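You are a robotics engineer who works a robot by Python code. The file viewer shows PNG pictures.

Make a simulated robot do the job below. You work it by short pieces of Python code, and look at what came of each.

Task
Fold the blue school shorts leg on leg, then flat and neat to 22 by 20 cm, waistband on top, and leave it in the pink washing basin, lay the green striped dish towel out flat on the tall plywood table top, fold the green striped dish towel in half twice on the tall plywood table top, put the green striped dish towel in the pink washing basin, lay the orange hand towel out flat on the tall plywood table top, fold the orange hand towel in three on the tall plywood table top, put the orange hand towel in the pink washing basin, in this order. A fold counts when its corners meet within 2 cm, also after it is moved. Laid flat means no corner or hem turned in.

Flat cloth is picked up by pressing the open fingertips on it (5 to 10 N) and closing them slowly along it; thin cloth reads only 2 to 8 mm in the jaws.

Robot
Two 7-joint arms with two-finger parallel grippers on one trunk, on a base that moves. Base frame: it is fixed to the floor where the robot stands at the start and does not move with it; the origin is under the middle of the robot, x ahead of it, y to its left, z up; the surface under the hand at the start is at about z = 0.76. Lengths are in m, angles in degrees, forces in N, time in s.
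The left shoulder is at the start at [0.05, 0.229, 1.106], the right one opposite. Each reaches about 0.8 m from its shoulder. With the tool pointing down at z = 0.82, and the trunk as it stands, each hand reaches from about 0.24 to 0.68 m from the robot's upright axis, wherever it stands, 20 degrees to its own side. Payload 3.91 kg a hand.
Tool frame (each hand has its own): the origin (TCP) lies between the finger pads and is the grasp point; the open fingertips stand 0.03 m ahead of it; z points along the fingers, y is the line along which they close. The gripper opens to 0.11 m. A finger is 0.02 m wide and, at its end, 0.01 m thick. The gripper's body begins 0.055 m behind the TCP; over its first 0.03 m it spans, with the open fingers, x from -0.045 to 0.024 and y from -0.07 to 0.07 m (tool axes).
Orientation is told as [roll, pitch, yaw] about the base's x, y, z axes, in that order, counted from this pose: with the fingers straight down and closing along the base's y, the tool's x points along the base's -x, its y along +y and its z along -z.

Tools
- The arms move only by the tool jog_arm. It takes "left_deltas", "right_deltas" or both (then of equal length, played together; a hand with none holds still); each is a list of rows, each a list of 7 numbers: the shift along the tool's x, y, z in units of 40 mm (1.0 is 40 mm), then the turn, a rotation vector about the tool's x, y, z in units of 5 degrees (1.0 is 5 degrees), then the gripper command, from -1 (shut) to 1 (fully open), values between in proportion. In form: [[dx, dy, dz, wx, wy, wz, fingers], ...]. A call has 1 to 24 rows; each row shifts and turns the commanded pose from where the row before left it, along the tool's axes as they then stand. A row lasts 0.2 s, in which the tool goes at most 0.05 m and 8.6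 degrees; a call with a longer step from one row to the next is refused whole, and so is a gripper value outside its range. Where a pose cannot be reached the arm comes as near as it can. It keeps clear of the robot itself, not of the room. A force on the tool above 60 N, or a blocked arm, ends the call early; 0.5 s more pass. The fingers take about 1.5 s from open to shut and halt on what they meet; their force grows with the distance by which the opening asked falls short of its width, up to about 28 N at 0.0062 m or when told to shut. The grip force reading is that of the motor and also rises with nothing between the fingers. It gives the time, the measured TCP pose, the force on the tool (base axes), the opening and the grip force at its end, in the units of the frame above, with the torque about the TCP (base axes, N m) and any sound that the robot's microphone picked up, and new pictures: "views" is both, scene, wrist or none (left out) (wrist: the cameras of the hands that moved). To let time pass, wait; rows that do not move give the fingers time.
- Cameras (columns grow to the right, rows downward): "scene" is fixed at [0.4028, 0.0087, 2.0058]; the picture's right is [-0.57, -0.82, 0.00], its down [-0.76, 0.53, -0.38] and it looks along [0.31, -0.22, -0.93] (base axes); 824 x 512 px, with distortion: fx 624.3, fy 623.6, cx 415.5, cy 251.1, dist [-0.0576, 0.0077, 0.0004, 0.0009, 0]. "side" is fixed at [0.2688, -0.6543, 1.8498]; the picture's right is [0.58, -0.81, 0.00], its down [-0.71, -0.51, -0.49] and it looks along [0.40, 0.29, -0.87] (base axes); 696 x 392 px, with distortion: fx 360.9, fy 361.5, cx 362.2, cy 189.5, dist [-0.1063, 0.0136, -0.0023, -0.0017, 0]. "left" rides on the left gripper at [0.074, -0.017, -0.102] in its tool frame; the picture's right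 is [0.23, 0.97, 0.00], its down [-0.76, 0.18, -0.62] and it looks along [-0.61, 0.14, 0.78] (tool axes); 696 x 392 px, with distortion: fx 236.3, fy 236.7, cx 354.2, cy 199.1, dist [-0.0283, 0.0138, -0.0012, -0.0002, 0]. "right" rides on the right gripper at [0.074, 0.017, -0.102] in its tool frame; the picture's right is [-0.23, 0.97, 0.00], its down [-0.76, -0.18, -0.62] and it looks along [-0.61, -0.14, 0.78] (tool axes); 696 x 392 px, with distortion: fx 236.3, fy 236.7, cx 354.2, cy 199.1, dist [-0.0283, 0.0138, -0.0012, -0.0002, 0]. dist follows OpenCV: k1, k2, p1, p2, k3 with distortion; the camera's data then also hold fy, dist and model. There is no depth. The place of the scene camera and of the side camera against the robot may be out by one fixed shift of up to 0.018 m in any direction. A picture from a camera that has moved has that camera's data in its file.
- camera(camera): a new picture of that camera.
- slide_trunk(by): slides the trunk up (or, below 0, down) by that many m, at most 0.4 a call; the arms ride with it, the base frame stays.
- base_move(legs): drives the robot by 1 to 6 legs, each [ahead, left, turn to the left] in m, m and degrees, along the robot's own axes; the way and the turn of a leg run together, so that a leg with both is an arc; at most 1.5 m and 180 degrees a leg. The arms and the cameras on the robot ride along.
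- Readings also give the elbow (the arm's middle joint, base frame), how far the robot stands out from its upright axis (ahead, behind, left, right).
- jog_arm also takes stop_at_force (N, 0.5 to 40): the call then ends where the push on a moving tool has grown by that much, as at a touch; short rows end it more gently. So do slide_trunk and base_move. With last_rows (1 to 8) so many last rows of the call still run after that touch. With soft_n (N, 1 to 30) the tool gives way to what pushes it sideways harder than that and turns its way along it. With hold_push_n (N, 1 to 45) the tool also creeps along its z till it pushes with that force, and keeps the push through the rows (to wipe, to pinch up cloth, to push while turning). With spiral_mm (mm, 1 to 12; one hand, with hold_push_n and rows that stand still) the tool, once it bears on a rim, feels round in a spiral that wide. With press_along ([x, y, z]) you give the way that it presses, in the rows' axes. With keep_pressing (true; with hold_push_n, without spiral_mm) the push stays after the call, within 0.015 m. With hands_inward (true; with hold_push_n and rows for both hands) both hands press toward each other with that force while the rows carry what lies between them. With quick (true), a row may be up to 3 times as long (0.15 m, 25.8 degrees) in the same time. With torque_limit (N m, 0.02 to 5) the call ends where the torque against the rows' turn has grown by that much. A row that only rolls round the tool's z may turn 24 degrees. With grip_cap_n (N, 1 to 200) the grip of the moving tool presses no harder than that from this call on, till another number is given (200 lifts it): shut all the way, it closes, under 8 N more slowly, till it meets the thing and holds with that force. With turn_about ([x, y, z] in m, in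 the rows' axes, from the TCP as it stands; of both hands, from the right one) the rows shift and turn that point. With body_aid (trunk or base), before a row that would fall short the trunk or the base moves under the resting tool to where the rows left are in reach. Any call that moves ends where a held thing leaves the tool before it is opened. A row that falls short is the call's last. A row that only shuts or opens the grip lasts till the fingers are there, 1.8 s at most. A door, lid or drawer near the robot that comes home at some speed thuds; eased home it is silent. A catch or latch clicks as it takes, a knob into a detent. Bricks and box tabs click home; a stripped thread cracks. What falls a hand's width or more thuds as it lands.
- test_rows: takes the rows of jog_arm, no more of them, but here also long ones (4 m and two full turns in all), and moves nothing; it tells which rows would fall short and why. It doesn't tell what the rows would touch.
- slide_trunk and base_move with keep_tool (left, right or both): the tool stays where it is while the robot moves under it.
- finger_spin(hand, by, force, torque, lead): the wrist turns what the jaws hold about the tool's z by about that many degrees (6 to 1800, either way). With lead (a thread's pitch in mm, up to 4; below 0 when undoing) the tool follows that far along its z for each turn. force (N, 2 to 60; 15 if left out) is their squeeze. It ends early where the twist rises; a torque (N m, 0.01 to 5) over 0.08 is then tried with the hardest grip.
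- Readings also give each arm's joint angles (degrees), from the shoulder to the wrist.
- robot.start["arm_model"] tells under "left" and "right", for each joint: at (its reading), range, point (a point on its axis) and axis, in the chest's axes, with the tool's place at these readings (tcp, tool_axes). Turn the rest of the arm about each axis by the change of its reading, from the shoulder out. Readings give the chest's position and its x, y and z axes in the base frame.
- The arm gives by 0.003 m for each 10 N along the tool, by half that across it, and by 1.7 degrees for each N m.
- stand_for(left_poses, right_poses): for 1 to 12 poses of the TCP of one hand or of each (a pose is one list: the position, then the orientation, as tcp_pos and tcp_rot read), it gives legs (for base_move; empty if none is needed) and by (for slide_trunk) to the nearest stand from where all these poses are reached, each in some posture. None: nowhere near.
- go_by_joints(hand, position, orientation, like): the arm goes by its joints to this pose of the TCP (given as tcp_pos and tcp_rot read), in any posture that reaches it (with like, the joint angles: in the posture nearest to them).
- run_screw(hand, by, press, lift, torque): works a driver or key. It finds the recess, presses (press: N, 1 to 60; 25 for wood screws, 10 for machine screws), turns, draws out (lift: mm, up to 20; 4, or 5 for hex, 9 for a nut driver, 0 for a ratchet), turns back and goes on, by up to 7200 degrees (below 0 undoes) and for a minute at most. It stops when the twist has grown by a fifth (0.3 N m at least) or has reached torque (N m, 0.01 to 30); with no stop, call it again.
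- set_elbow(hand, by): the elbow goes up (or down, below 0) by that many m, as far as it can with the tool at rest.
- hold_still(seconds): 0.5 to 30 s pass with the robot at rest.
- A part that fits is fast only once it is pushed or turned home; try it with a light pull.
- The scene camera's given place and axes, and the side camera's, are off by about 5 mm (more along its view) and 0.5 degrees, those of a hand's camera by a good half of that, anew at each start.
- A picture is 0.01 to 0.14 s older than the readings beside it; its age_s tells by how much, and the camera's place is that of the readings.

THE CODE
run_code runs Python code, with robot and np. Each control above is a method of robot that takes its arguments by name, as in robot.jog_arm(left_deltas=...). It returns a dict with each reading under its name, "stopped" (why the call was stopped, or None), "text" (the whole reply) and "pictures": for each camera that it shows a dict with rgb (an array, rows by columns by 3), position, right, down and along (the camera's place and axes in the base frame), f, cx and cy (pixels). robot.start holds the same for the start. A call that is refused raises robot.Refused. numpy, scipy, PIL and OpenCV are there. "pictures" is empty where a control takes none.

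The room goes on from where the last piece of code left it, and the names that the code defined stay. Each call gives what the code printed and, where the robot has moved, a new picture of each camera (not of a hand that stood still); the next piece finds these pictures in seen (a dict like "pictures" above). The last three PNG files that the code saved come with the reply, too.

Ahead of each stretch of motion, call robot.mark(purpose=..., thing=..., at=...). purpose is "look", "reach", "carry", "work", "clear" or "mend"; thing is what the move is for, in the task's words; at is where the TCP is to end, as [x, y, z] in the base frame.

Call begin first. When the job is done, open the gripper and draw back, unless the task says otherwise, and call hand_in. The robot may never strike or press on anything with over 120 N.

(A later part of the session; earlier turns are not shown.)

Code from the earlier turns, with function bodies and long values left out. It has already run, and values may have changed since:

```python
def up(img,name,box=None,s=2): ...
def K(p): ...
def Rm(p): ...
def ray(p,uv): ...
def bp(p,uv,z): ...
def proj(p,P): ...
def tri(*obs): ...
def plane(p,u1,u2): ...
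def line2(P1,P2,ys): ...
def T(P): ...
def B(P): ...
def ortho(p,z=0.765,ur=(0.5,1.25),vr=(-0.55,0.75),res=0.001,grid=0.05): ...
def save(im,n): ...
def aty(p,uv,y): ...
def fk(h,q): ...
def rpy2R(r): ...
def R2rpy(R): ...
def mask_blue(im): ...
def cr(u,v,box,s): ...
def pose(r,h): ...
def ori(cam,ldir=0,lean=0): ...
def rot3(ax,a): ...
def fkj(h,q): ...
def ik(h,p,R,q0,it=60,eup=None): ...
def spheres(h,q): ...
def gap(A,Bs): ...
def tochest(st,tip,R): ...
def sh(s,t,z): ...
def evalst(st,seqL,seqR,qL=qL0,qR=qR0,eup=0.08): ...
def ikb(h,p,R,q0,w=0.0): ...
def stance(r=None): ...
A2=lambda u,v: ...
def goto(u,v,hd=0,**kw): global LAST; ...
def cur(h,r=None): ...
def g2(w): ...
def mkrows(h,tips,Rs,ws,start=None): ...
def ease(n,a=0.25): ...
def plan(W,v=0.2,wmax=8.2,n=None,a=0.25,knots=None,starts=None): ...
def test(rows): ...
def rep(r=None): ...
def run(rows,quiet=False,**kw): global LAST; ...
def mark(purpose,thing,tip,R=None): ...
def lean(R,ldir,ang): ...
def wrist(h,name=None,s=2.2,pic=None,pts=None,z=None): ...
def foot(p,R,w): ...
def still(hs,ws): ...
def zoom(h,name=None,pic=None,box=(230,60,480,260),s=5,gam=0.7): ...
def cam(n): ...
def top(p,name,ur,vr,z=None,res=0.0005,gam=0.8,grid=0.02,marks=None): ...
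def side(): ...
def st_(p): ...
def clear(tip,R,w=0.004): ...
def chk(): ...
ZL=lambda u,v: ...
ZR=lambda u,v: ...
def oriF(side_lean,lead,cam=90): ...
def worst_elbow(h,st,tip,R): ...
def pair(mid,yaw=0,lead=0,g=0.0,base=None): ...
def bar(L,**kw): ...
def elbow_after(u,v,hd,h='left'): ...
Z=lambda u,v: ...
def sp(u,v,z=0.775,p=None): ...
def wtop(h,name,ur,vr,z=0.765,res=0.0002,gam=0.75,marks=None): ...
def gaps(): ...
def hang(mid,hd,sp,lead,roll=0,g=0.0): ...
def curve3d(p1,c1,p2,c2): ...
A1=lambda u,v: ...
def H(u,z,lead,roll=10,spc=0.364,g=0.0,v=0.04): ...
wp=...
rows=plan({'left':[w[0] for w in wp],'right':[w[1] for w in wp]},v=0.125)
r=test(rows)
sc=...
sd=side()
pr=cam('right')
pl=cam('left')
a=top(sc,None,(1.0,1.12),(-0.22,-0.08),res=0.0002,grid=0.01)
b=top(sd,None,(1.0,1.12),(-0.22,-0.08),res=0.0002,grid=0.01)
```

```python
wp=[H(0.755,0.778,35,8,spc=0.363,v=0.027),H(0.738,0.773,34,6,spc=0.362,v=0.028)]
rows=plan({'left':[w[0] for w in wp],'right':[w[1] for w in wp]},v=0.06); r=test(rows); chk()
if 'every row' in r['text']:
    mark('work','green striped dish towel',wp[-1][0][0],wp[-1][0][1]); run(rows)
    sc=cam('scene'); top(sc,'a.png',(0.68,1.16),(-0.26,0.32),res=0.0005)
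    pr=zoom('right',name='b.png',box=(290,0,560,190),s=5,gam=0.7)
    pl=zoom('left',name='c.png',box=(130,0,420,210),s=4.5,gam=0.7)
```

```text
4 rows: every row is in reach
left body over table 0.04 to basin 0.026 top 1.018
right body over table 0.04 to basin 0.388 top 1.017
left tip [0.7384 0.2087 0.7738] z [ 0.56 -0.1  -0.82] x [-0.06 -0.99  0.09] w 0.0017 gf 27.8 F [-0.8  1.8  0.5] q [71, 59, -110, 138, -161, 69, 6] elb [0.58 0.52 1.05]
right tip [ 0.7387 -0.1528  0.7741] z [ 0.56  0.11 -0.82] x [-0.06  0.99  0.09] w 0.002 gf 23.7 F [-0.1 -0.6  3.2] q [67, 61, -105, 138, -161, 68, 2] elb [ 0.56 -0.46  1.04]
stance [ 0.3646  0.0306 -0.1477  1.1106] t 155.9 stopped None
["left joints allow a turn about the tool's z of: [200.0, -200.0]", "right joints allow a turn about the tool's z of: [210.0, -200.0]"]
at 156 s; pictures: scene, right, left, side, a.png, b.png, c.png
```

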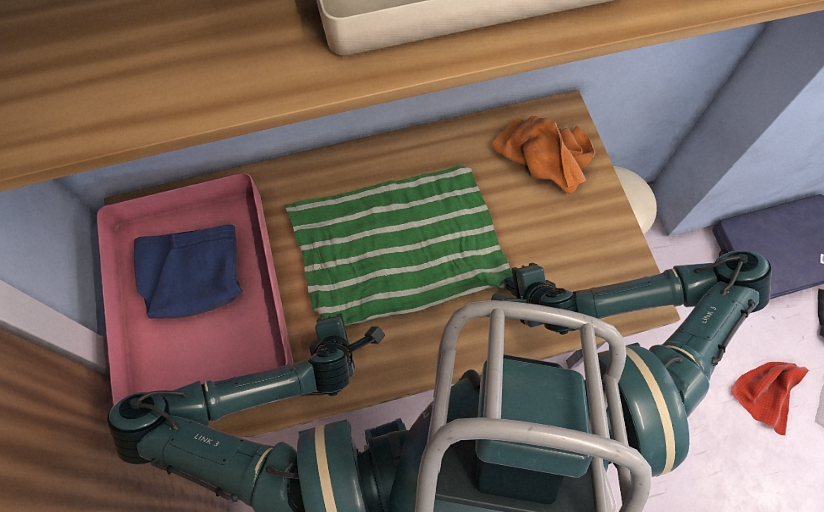

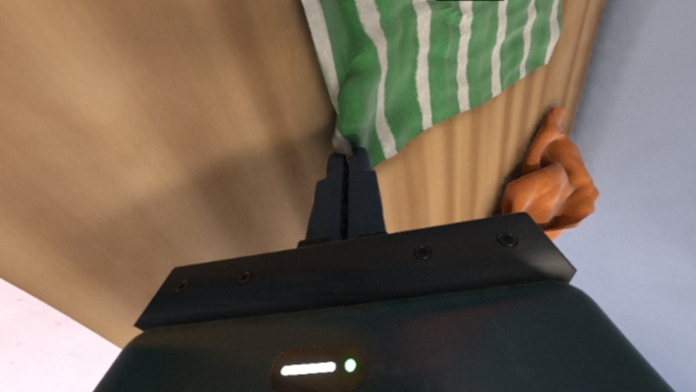

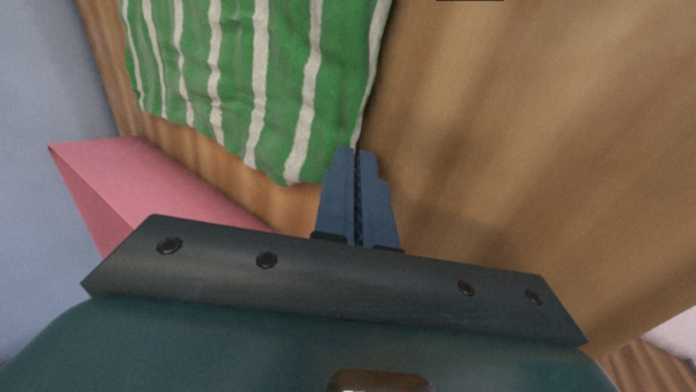

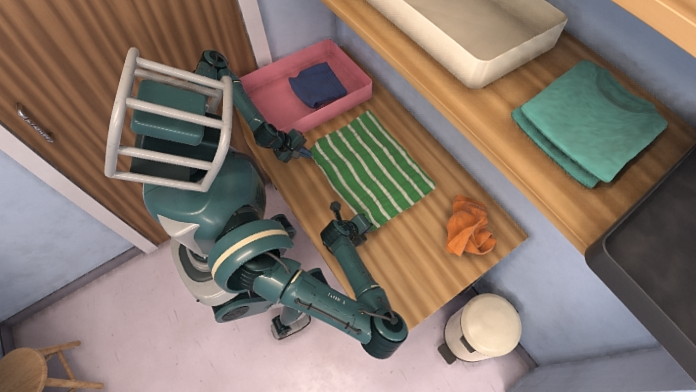

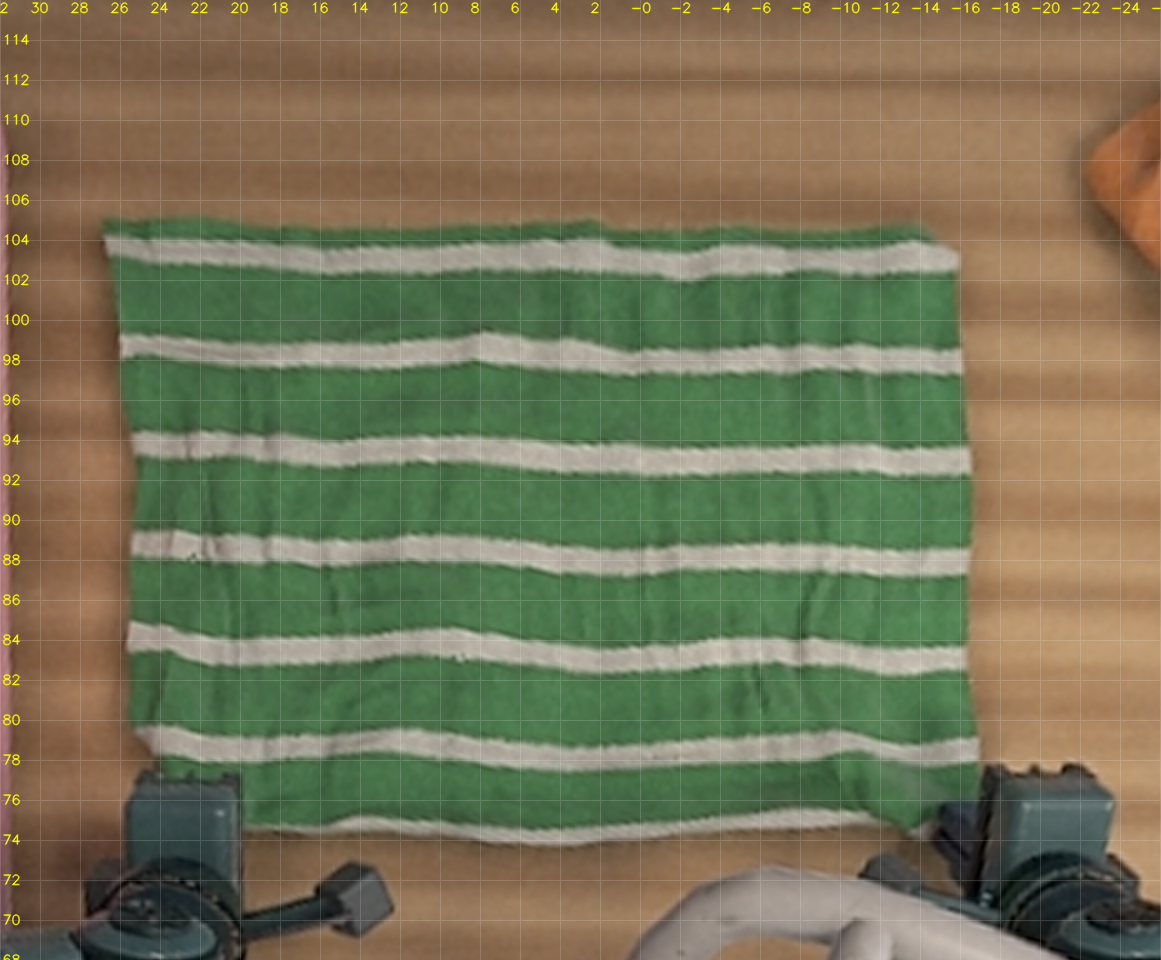

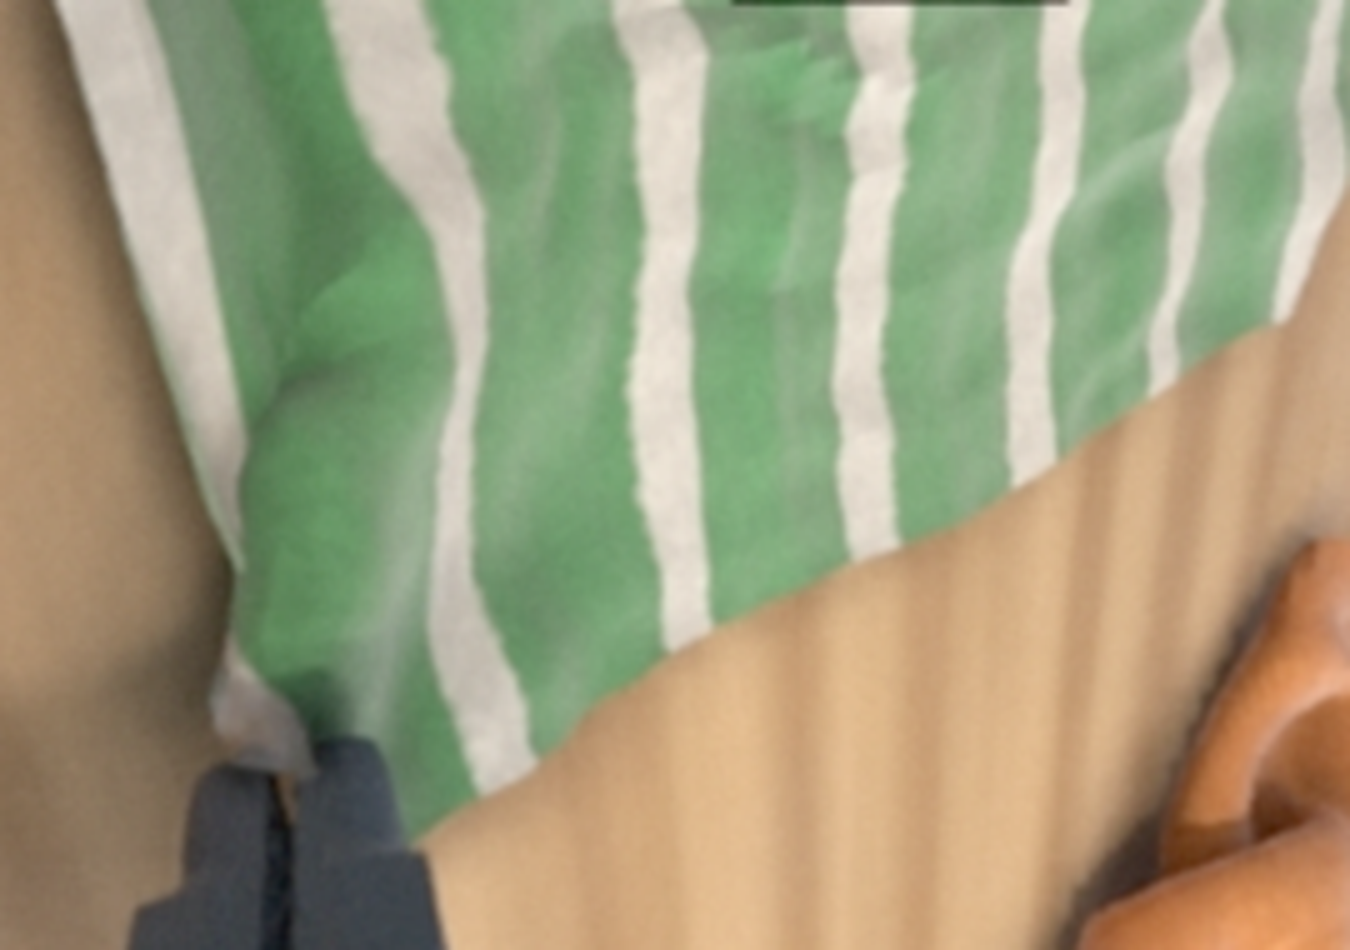

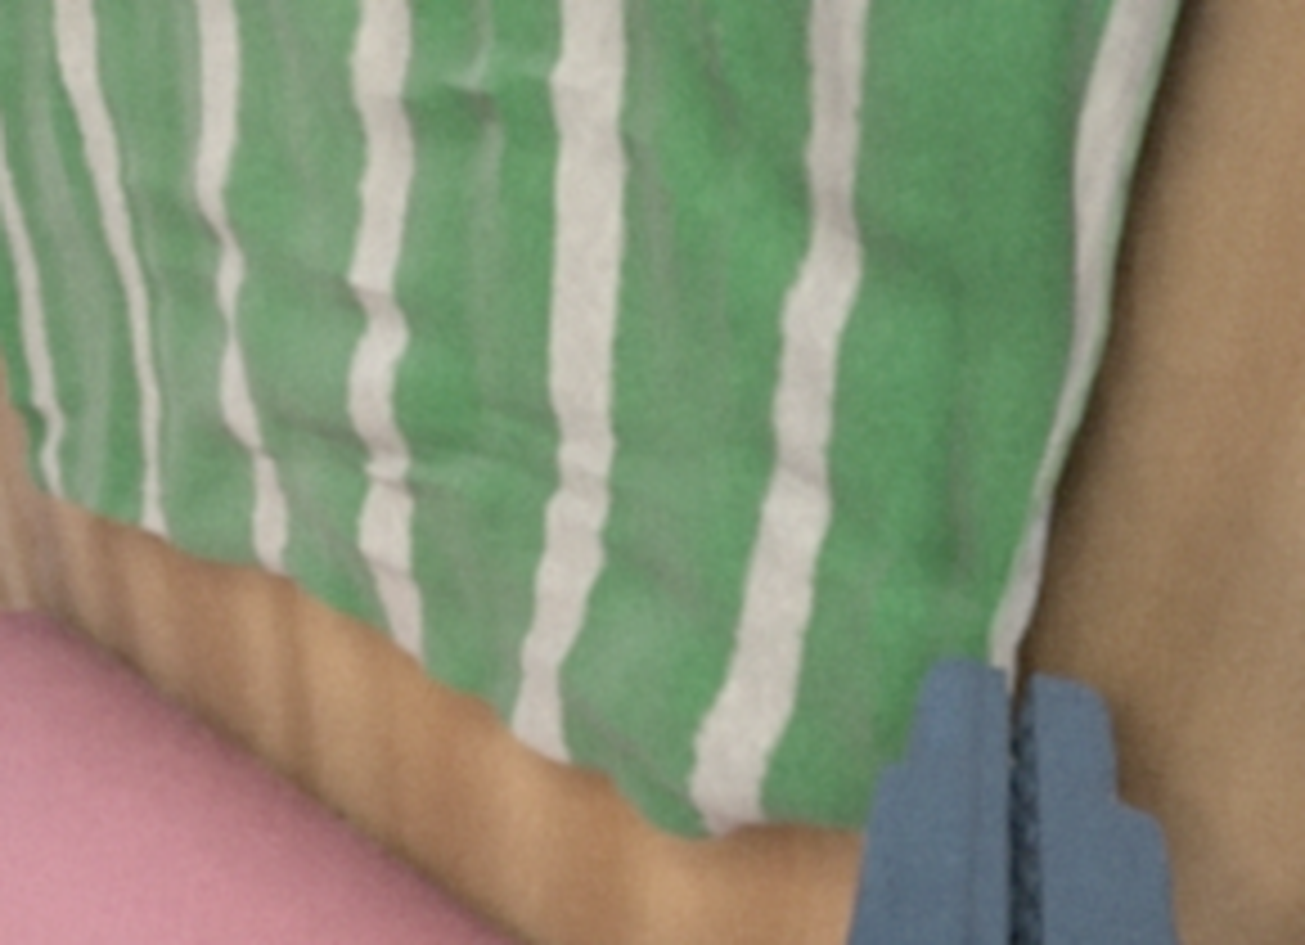

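```python
wp=[H(0.733,0.779,33,5,spc=0.364,v=0.028,g=0.018),H(0.712,0.779,28,2,spc=0.376,v=0.030,g=0.022),H(0.705,0.80,22,0,spc=0.385,v=0.030,g=0.03),H(0.715,0.85,14,0,spc=0.39,v=0.030,g=0.04)]
rows=plan({'left':[w[0] for w in wp],'right':[w[1] for w in wp]},n=11,knots=[0,0.25,0.55,0.75,1],a=0.15); r=test(rows); chk()
if 'every row' in r['text']:
    mark('clear','green striped dish towel',wp[-1][0][0],wp[-1][0][1]); run(rows)
    sc=cam('scene'); top(sc,'a.png',(0.68,1.16),(-0.26,0.32),res=0.0005)
    pr=zoom('right',name='b.png',box=(280,0,550,190),s=5,gam=0.7)
    pl=zoom('left',name='c.png',box=(150,0,440,210),s=4.5,gam=0.7)
```

```text
11 rows: every row is in reach
left body over table 0.043 to basin 0.034 top 1.113
right body over table 0.043 to basin 0.386 top 1.113
left tip [0.7152 0.225  0.8494] z [ 0.24 -0.   -0.97] x [-0. -1.  0.] w 0.0384 gf 0.1 F [-0.3  1.1  0. ] q [88, 59, -100, 138, -113, 81, -8] elb [0.59 0.52 1.1 ]
right tip [ 0.7152 -0.1653  0.85  ] z [ 0.24  0.   -0.97] x [0. 1. 0.] w 0.0384 gf 0.2 F [ 0.  -0.6  0.9] q [84, 60, -95, 138, -114, 83, -9] elb [ 0.59 -0.46  1.09]
stance [ 0.3644  0.0309 -0.1477  1.11  ] t 158.6 stopped None
["left joints allow a turn about the tool's z of: [170.0, -180.0]", "right joints allow a turn about the tool's z of: [200.0, -170.0]"]
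at 159 s; pictures: scene, right, left, side, a.png, b.png, c.png
```

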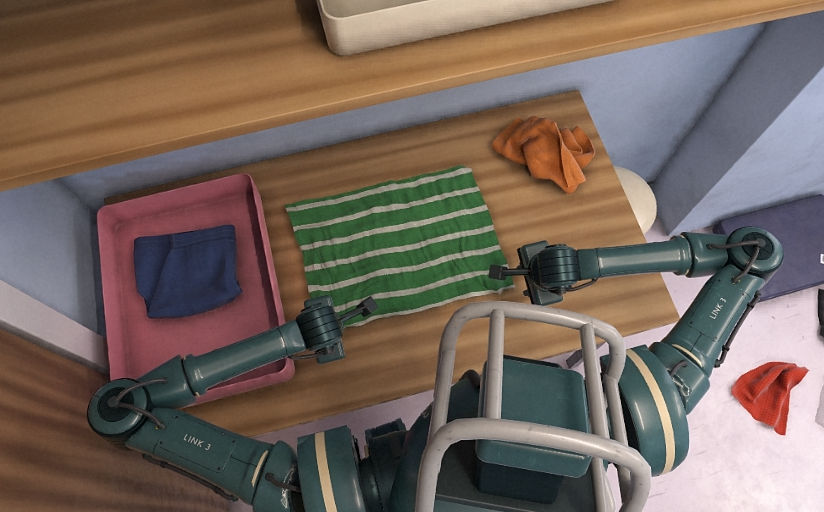

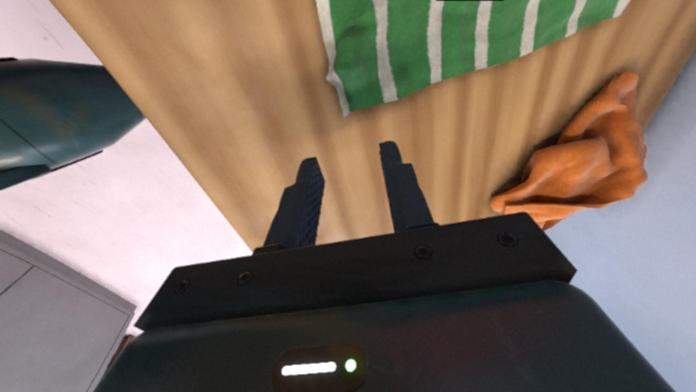

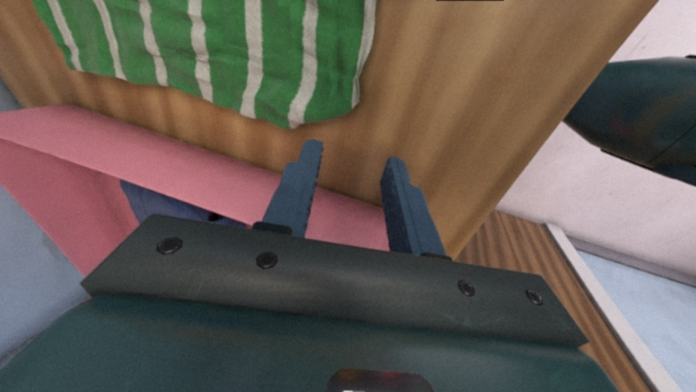

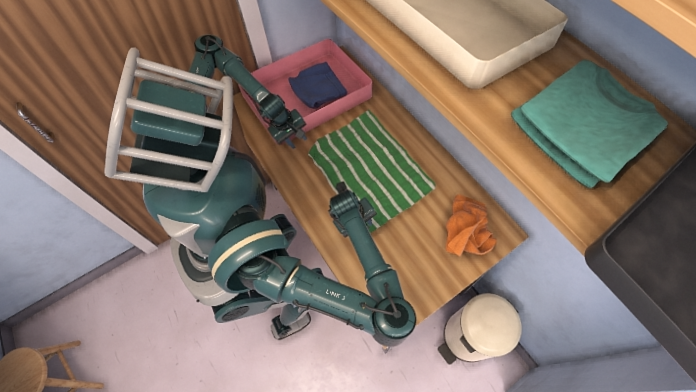

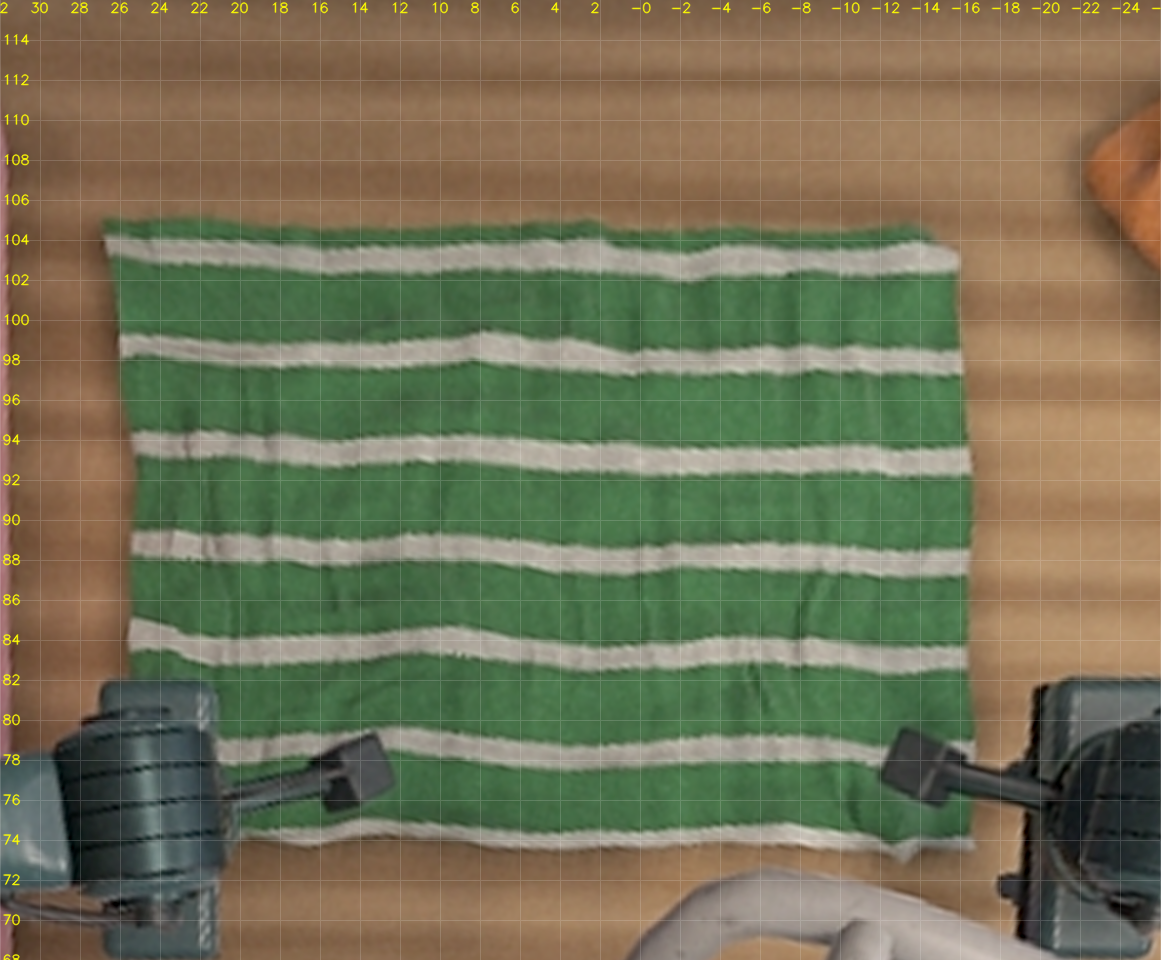

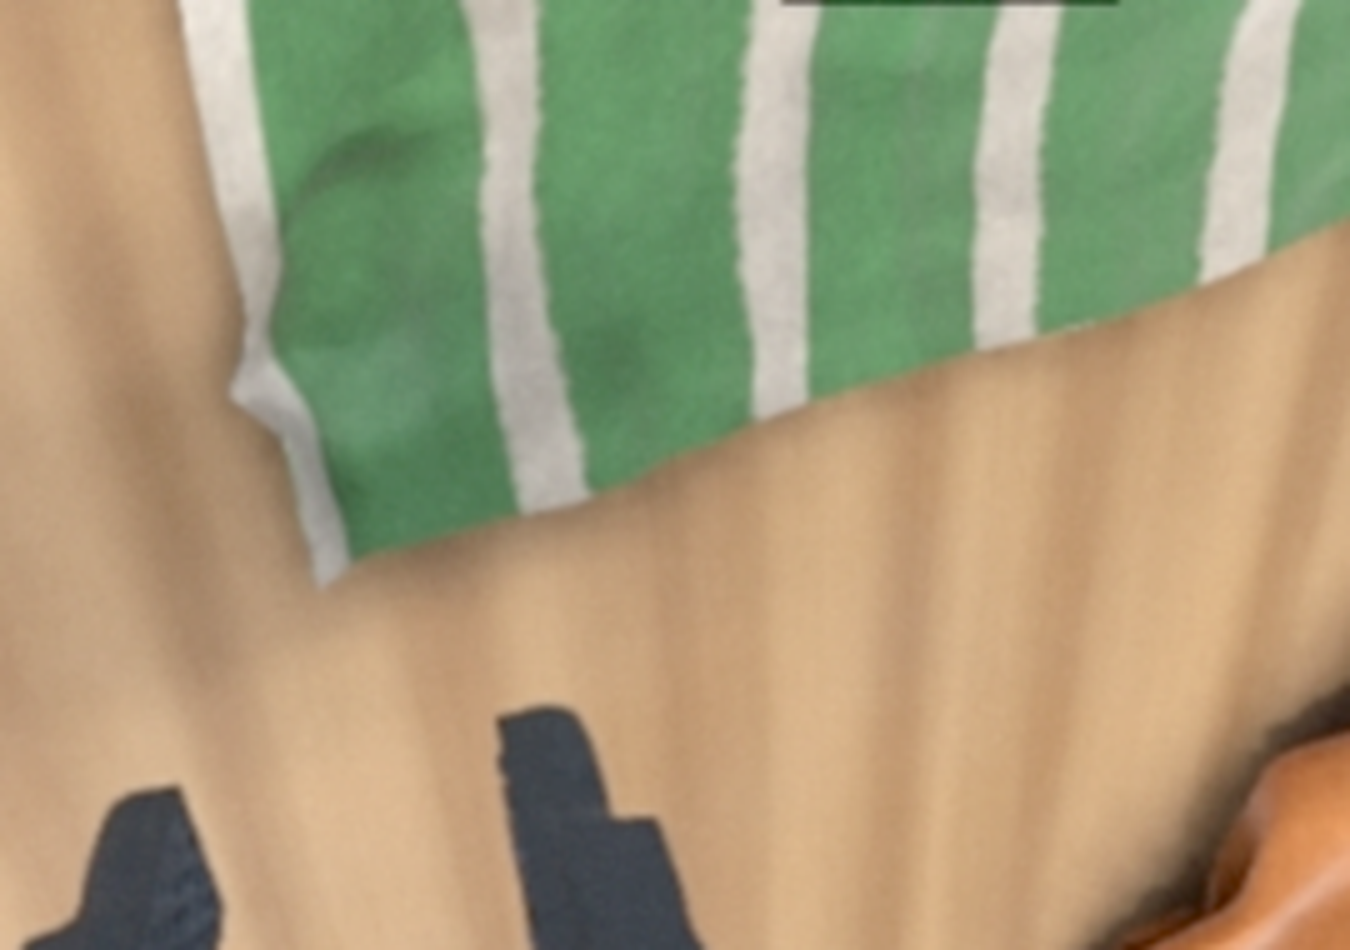

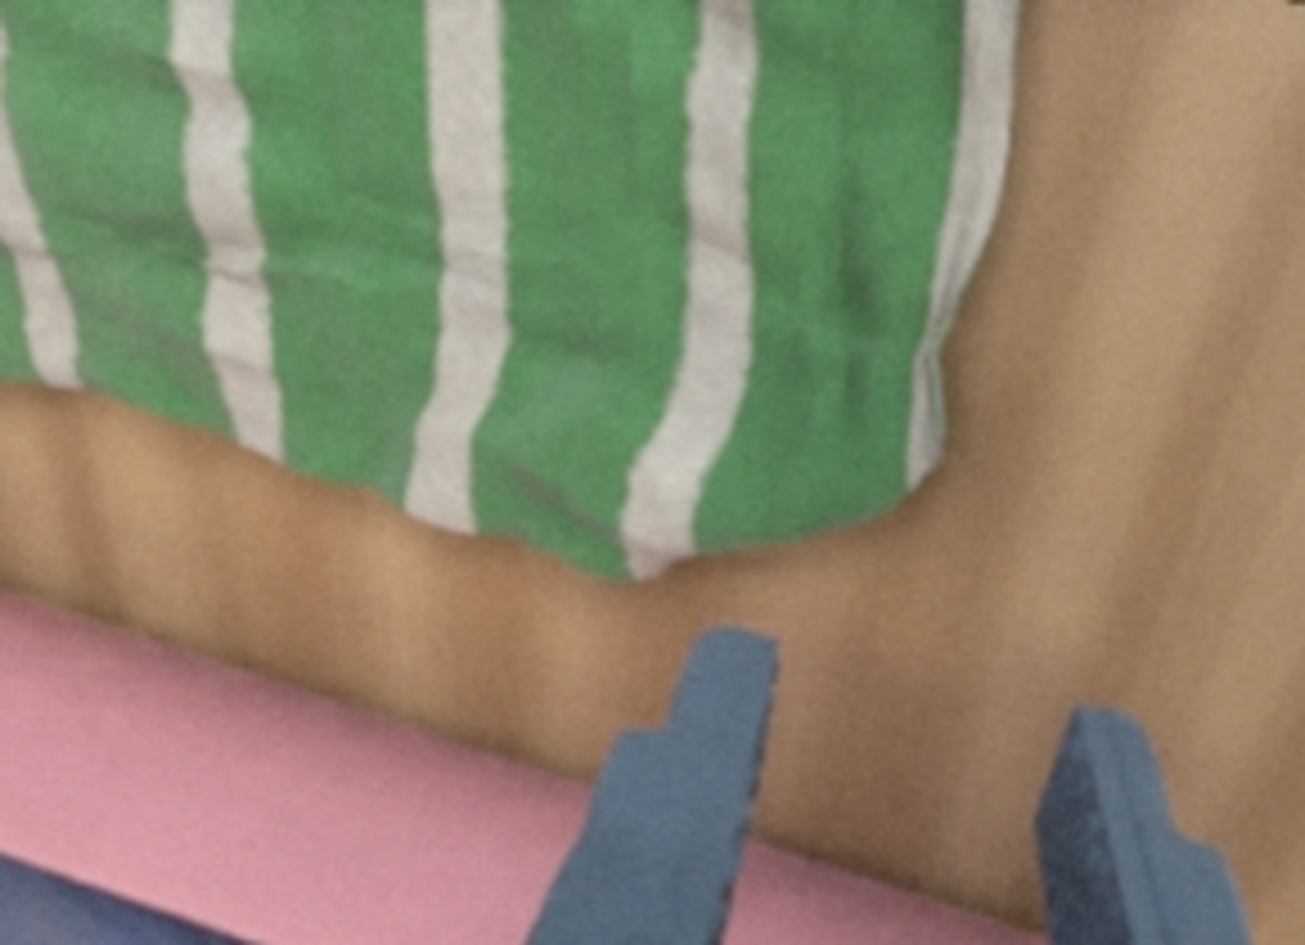

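```python
sd=side()
a=top(pl,None,(0.70,0.84),(0.15,0.29),z=0.765,res=0.0002,grid=0.01); b=top(sd,None,(0.70,0.84),(0.15,0.29),z=0.765,res=0.0002,grid=0.01)
save(np.hstack([a,b]),'a.png')
a=top(pr,None,(0.95,1.09),(-0.22,-0.08),z=0.765,res=0.0002,grid=0.01); b=top(sc,None,(0.95,1.09),(-0.22,-0.08),z=0.765,res=0.0002,grid=0.01)
save(np.hstack([a,b]),'b.png')
up(sd['rgb'],'c.png',(290,95,450,240),7)
```

```text
at 159 s; pictures: a.png, b.png, c.png
```

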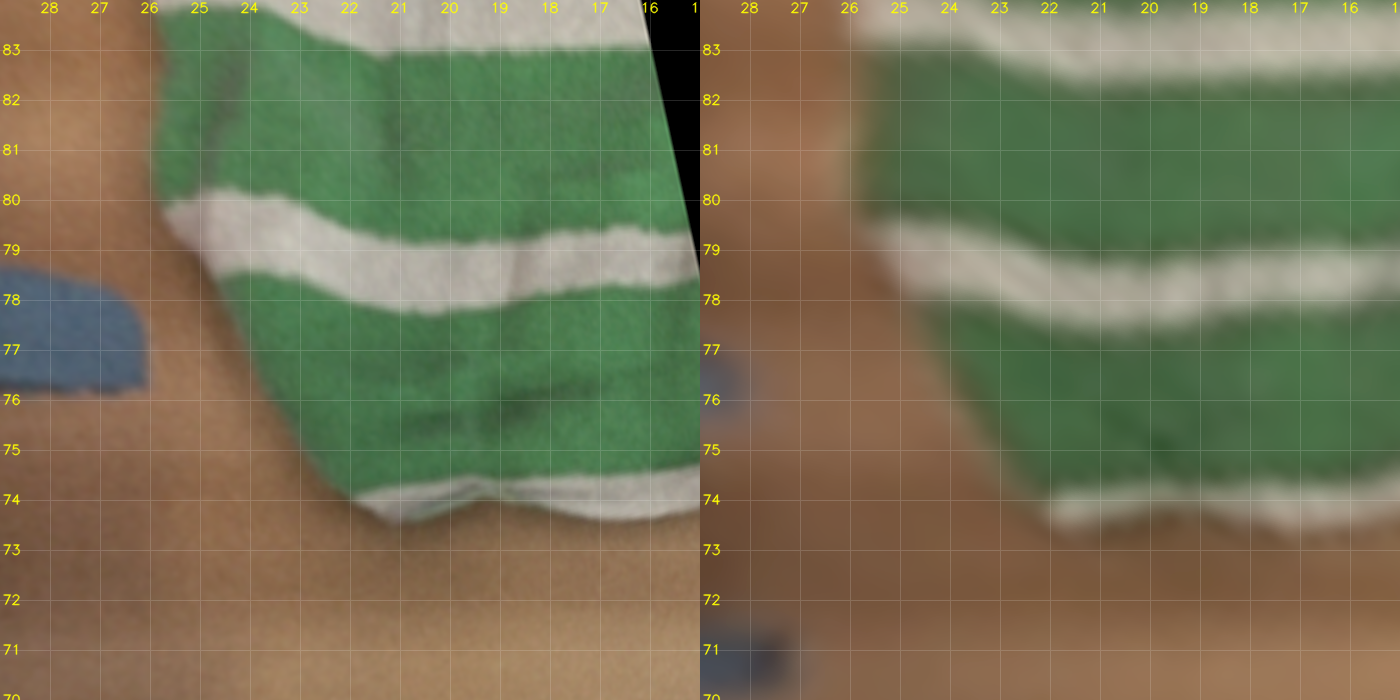

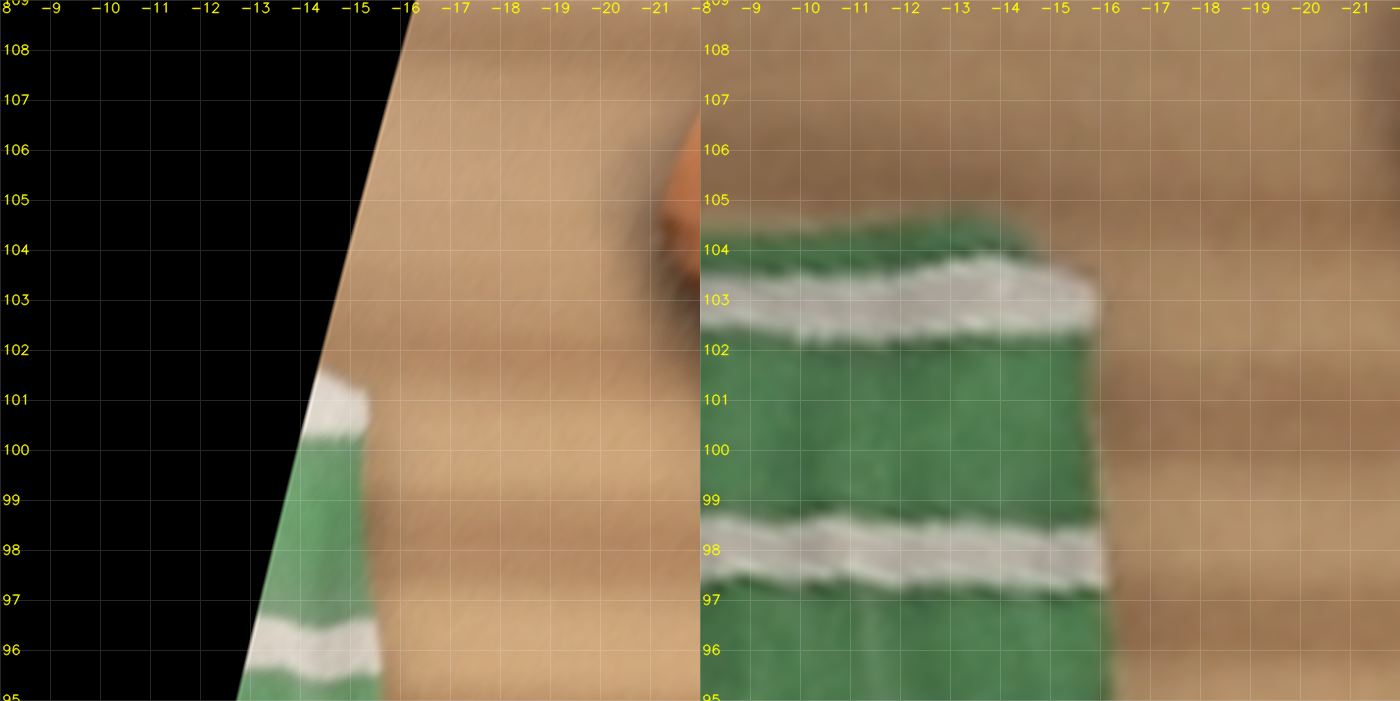

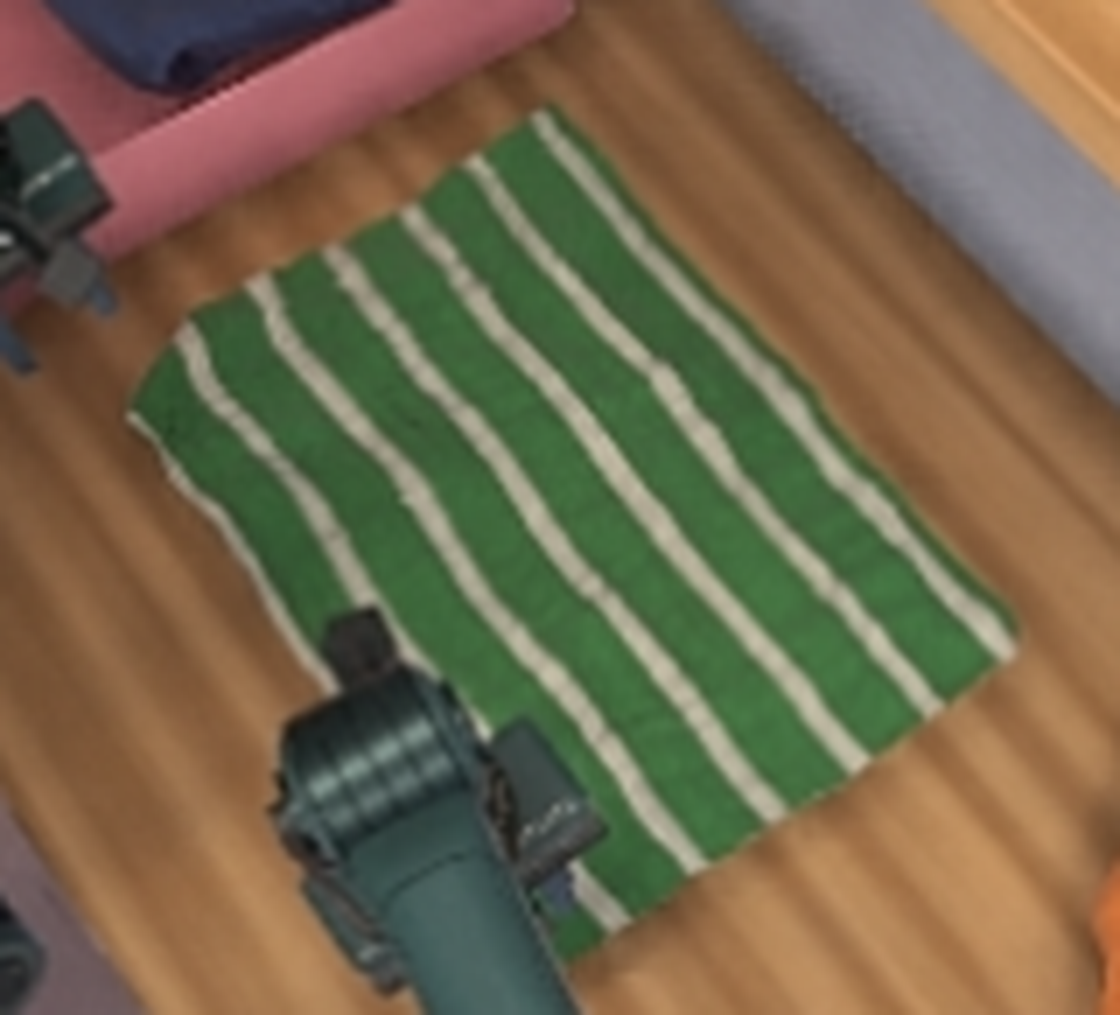

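```python
RLm=ori(-90,180,4); RRm=lean(ori(0,-90,3),180,3)
W={'left':[([0.73,0.19,0.835],None,0.032),([0.744,0.168,0.80],RLm,0.03)],
   'right':[([0.88,-0.16,0.86],lean(ori(40),180,10),0.032),([0.988,-0.15,0.80],RRm,0.03)]}
rows=plan(W,v=0.2); r=test(rows); chk(); gaps()
zoom('left',name='c.png',pic=pl,box=(320,40,400,130),s=12,gam=0.7)
```

```text
14 rows: every row is in reach
left body over table 0.12 to basin 0.08 top 1.113
right body over table 0.119 to basin 0.398 top 1.124
gap min 0.177 ik err 0.0 end q [  83.   42. -100.  120. -106.   79.  -10.] [ 79.  20. -85.  49. -98.  80.  29.]
at 159 s; pictures: scene, side, c.png
```

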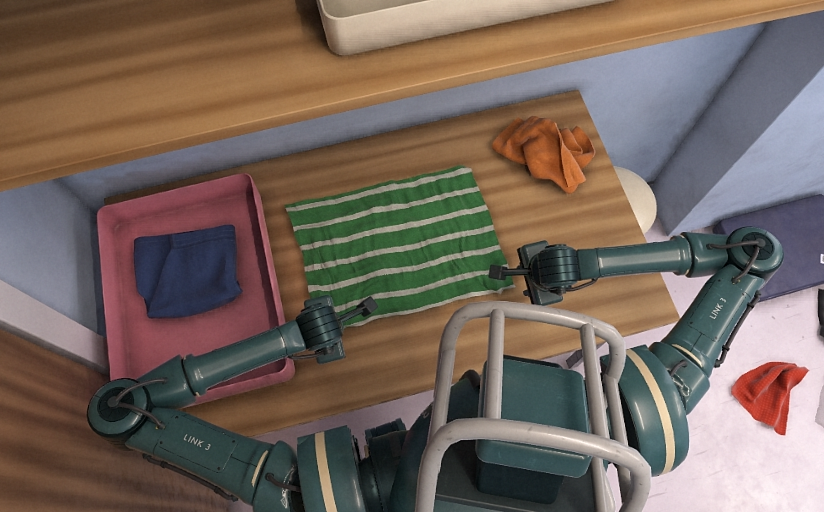

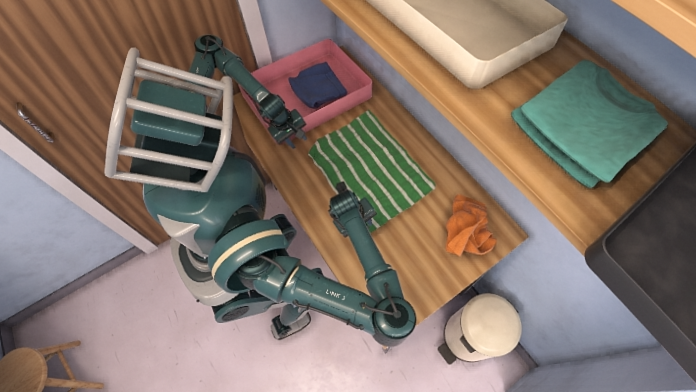

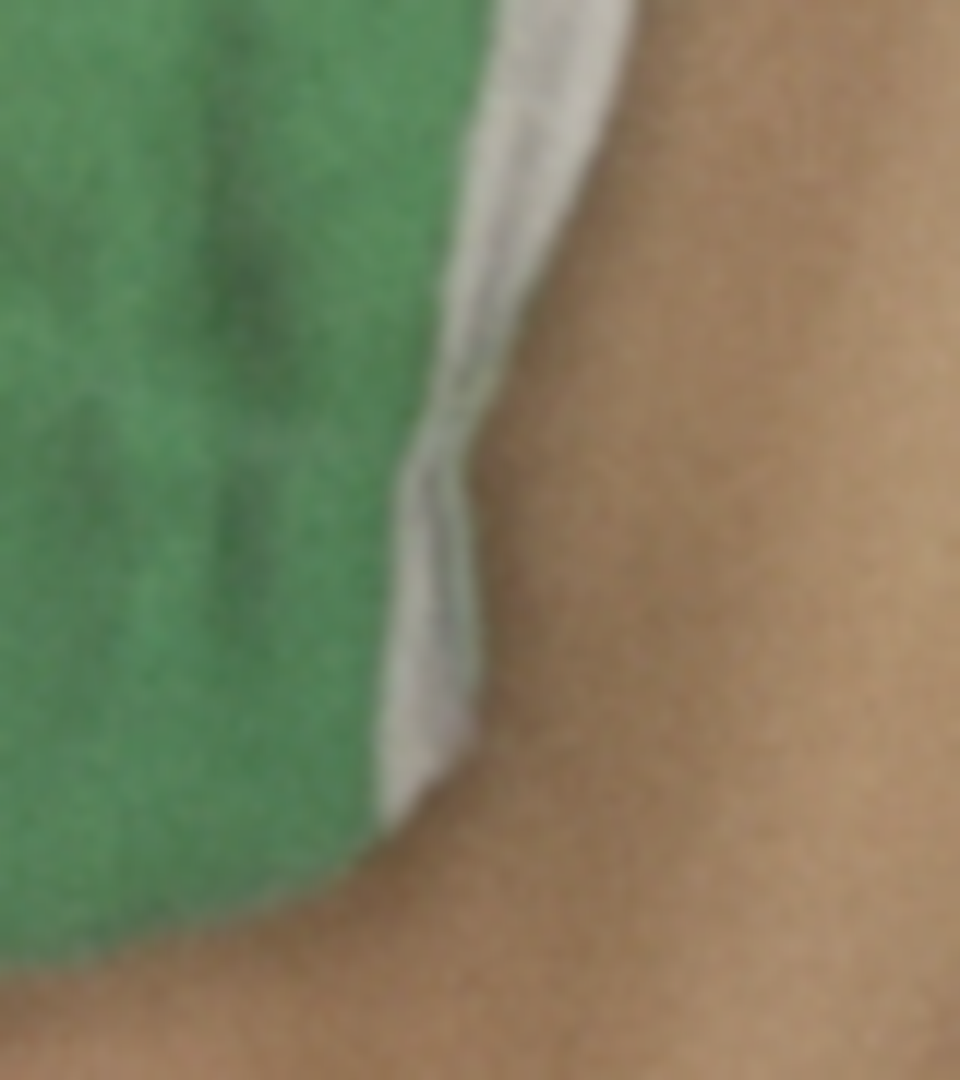

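```python
mark('mend','green striped dish towel',[0.744,0.168,0.80],RLm); run(rows)
pl=cam('left'); pr=cam('right')
tl,Rl=cur('left'); tr_,Rr_=cur('right')
a=top(pl,None,(0.69,0.83),(0.12,0.26),z=0.764,res=0.0002,grid=0.01,marks=foot(np.r_[tl[:2],0.764],Rl,0.03)); b=top(pr,None,(0.94,1.08),(-0.21,-0.07),z=0.763,res=0.0002,grid=0.01,marks=foot(np.r_[tr_[:2],0.764],Rr_,0.03))
save(np.hstack([a,b]),'a.png')
zoom('right',name='b.png',pic=pr,box=(250,20,470,200),s=6,gam=0.7)
```

```text
left tip [0.7435 0.1679 0.8004] z [ 0.07 -0.   -1.  ] x [ 0. -1.  0.] w 0.0309 gf 0.0 F [0.  0.9 0.2] q [82, 43, -100, 120, -107, 79, -10] elb [0.65 0.45 1.07]
right tip [ 0.9867 -0.1493  0.7986] z [ 0.05  0.05 -1.  ] x [1.   0.   0.05] w 0.0292 gf 0.2 F [ 0.3 -0.2 -0.1] q [79, 20, -86, 49, -97, 80, 28] elb [ 0.71 -0.29  1.06]
stance [ 0.3644  0.0309 -0.1477  1.1108] t 161.9 stopped None
["left joints allow a turn about the tool's z of: [160.0, -190.0]", "right joints allow a turn about the tool's z of: [140.0, -200.0]"]
Traceback (most recent call last):
  File "code79", line 5, in <module>
    save(np.hstack([a,b]),'a.png')
         ~~~~~~~~~^^^^^^^
ValueError: all the input array dimensions except for the concatenation axis must match exactly, but along dimension 0, the array at index 0 has size 700 and the array at index 1 has size 701
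at 162 s; pictures: scene, right, left, side
```

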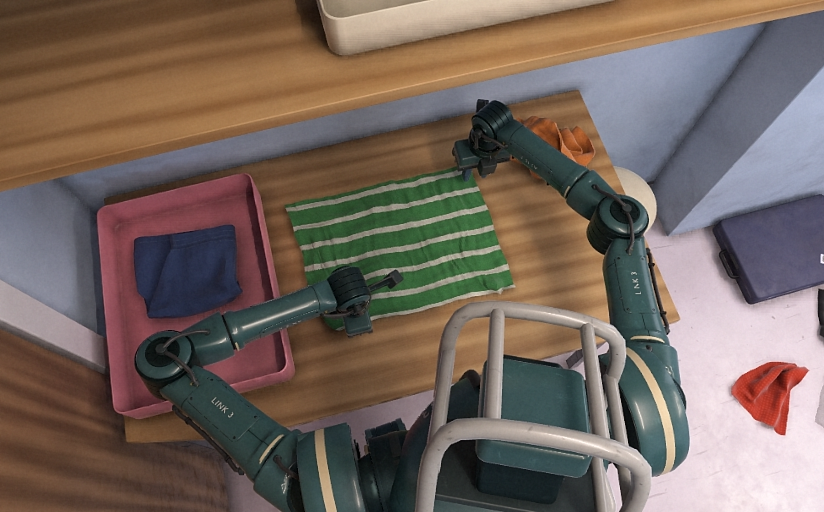

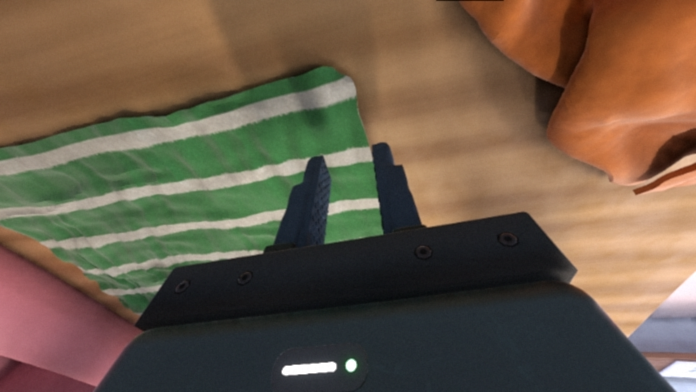

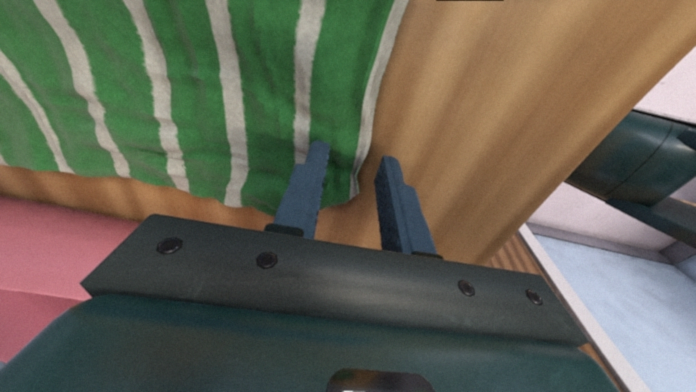

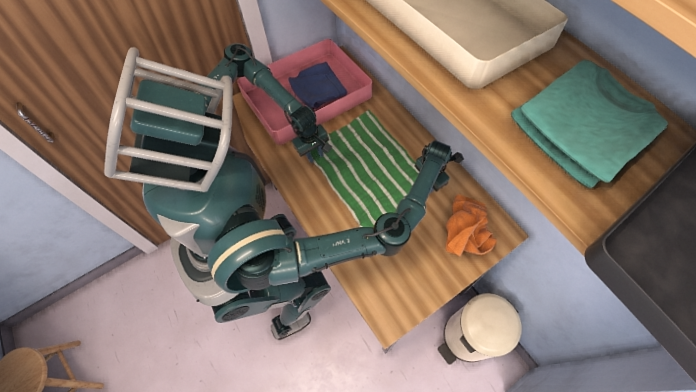

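```python
def hs(ims,name):
    h=min(i.shape[0] for i in ims); save(np.hstack([i[:h] for i in ims]),name)
hs([a,b],'a.png')
zoom('right',name='b.png',pic=pr,box=(250,20,470,200),s=6,gam=0.7)
zoom('left',name='c.png',pic=pl,box=(240,70,440,230),s=6,gam=0.6)
```

```text
at 162 s; pictures: a.png, b.png, c.png
```

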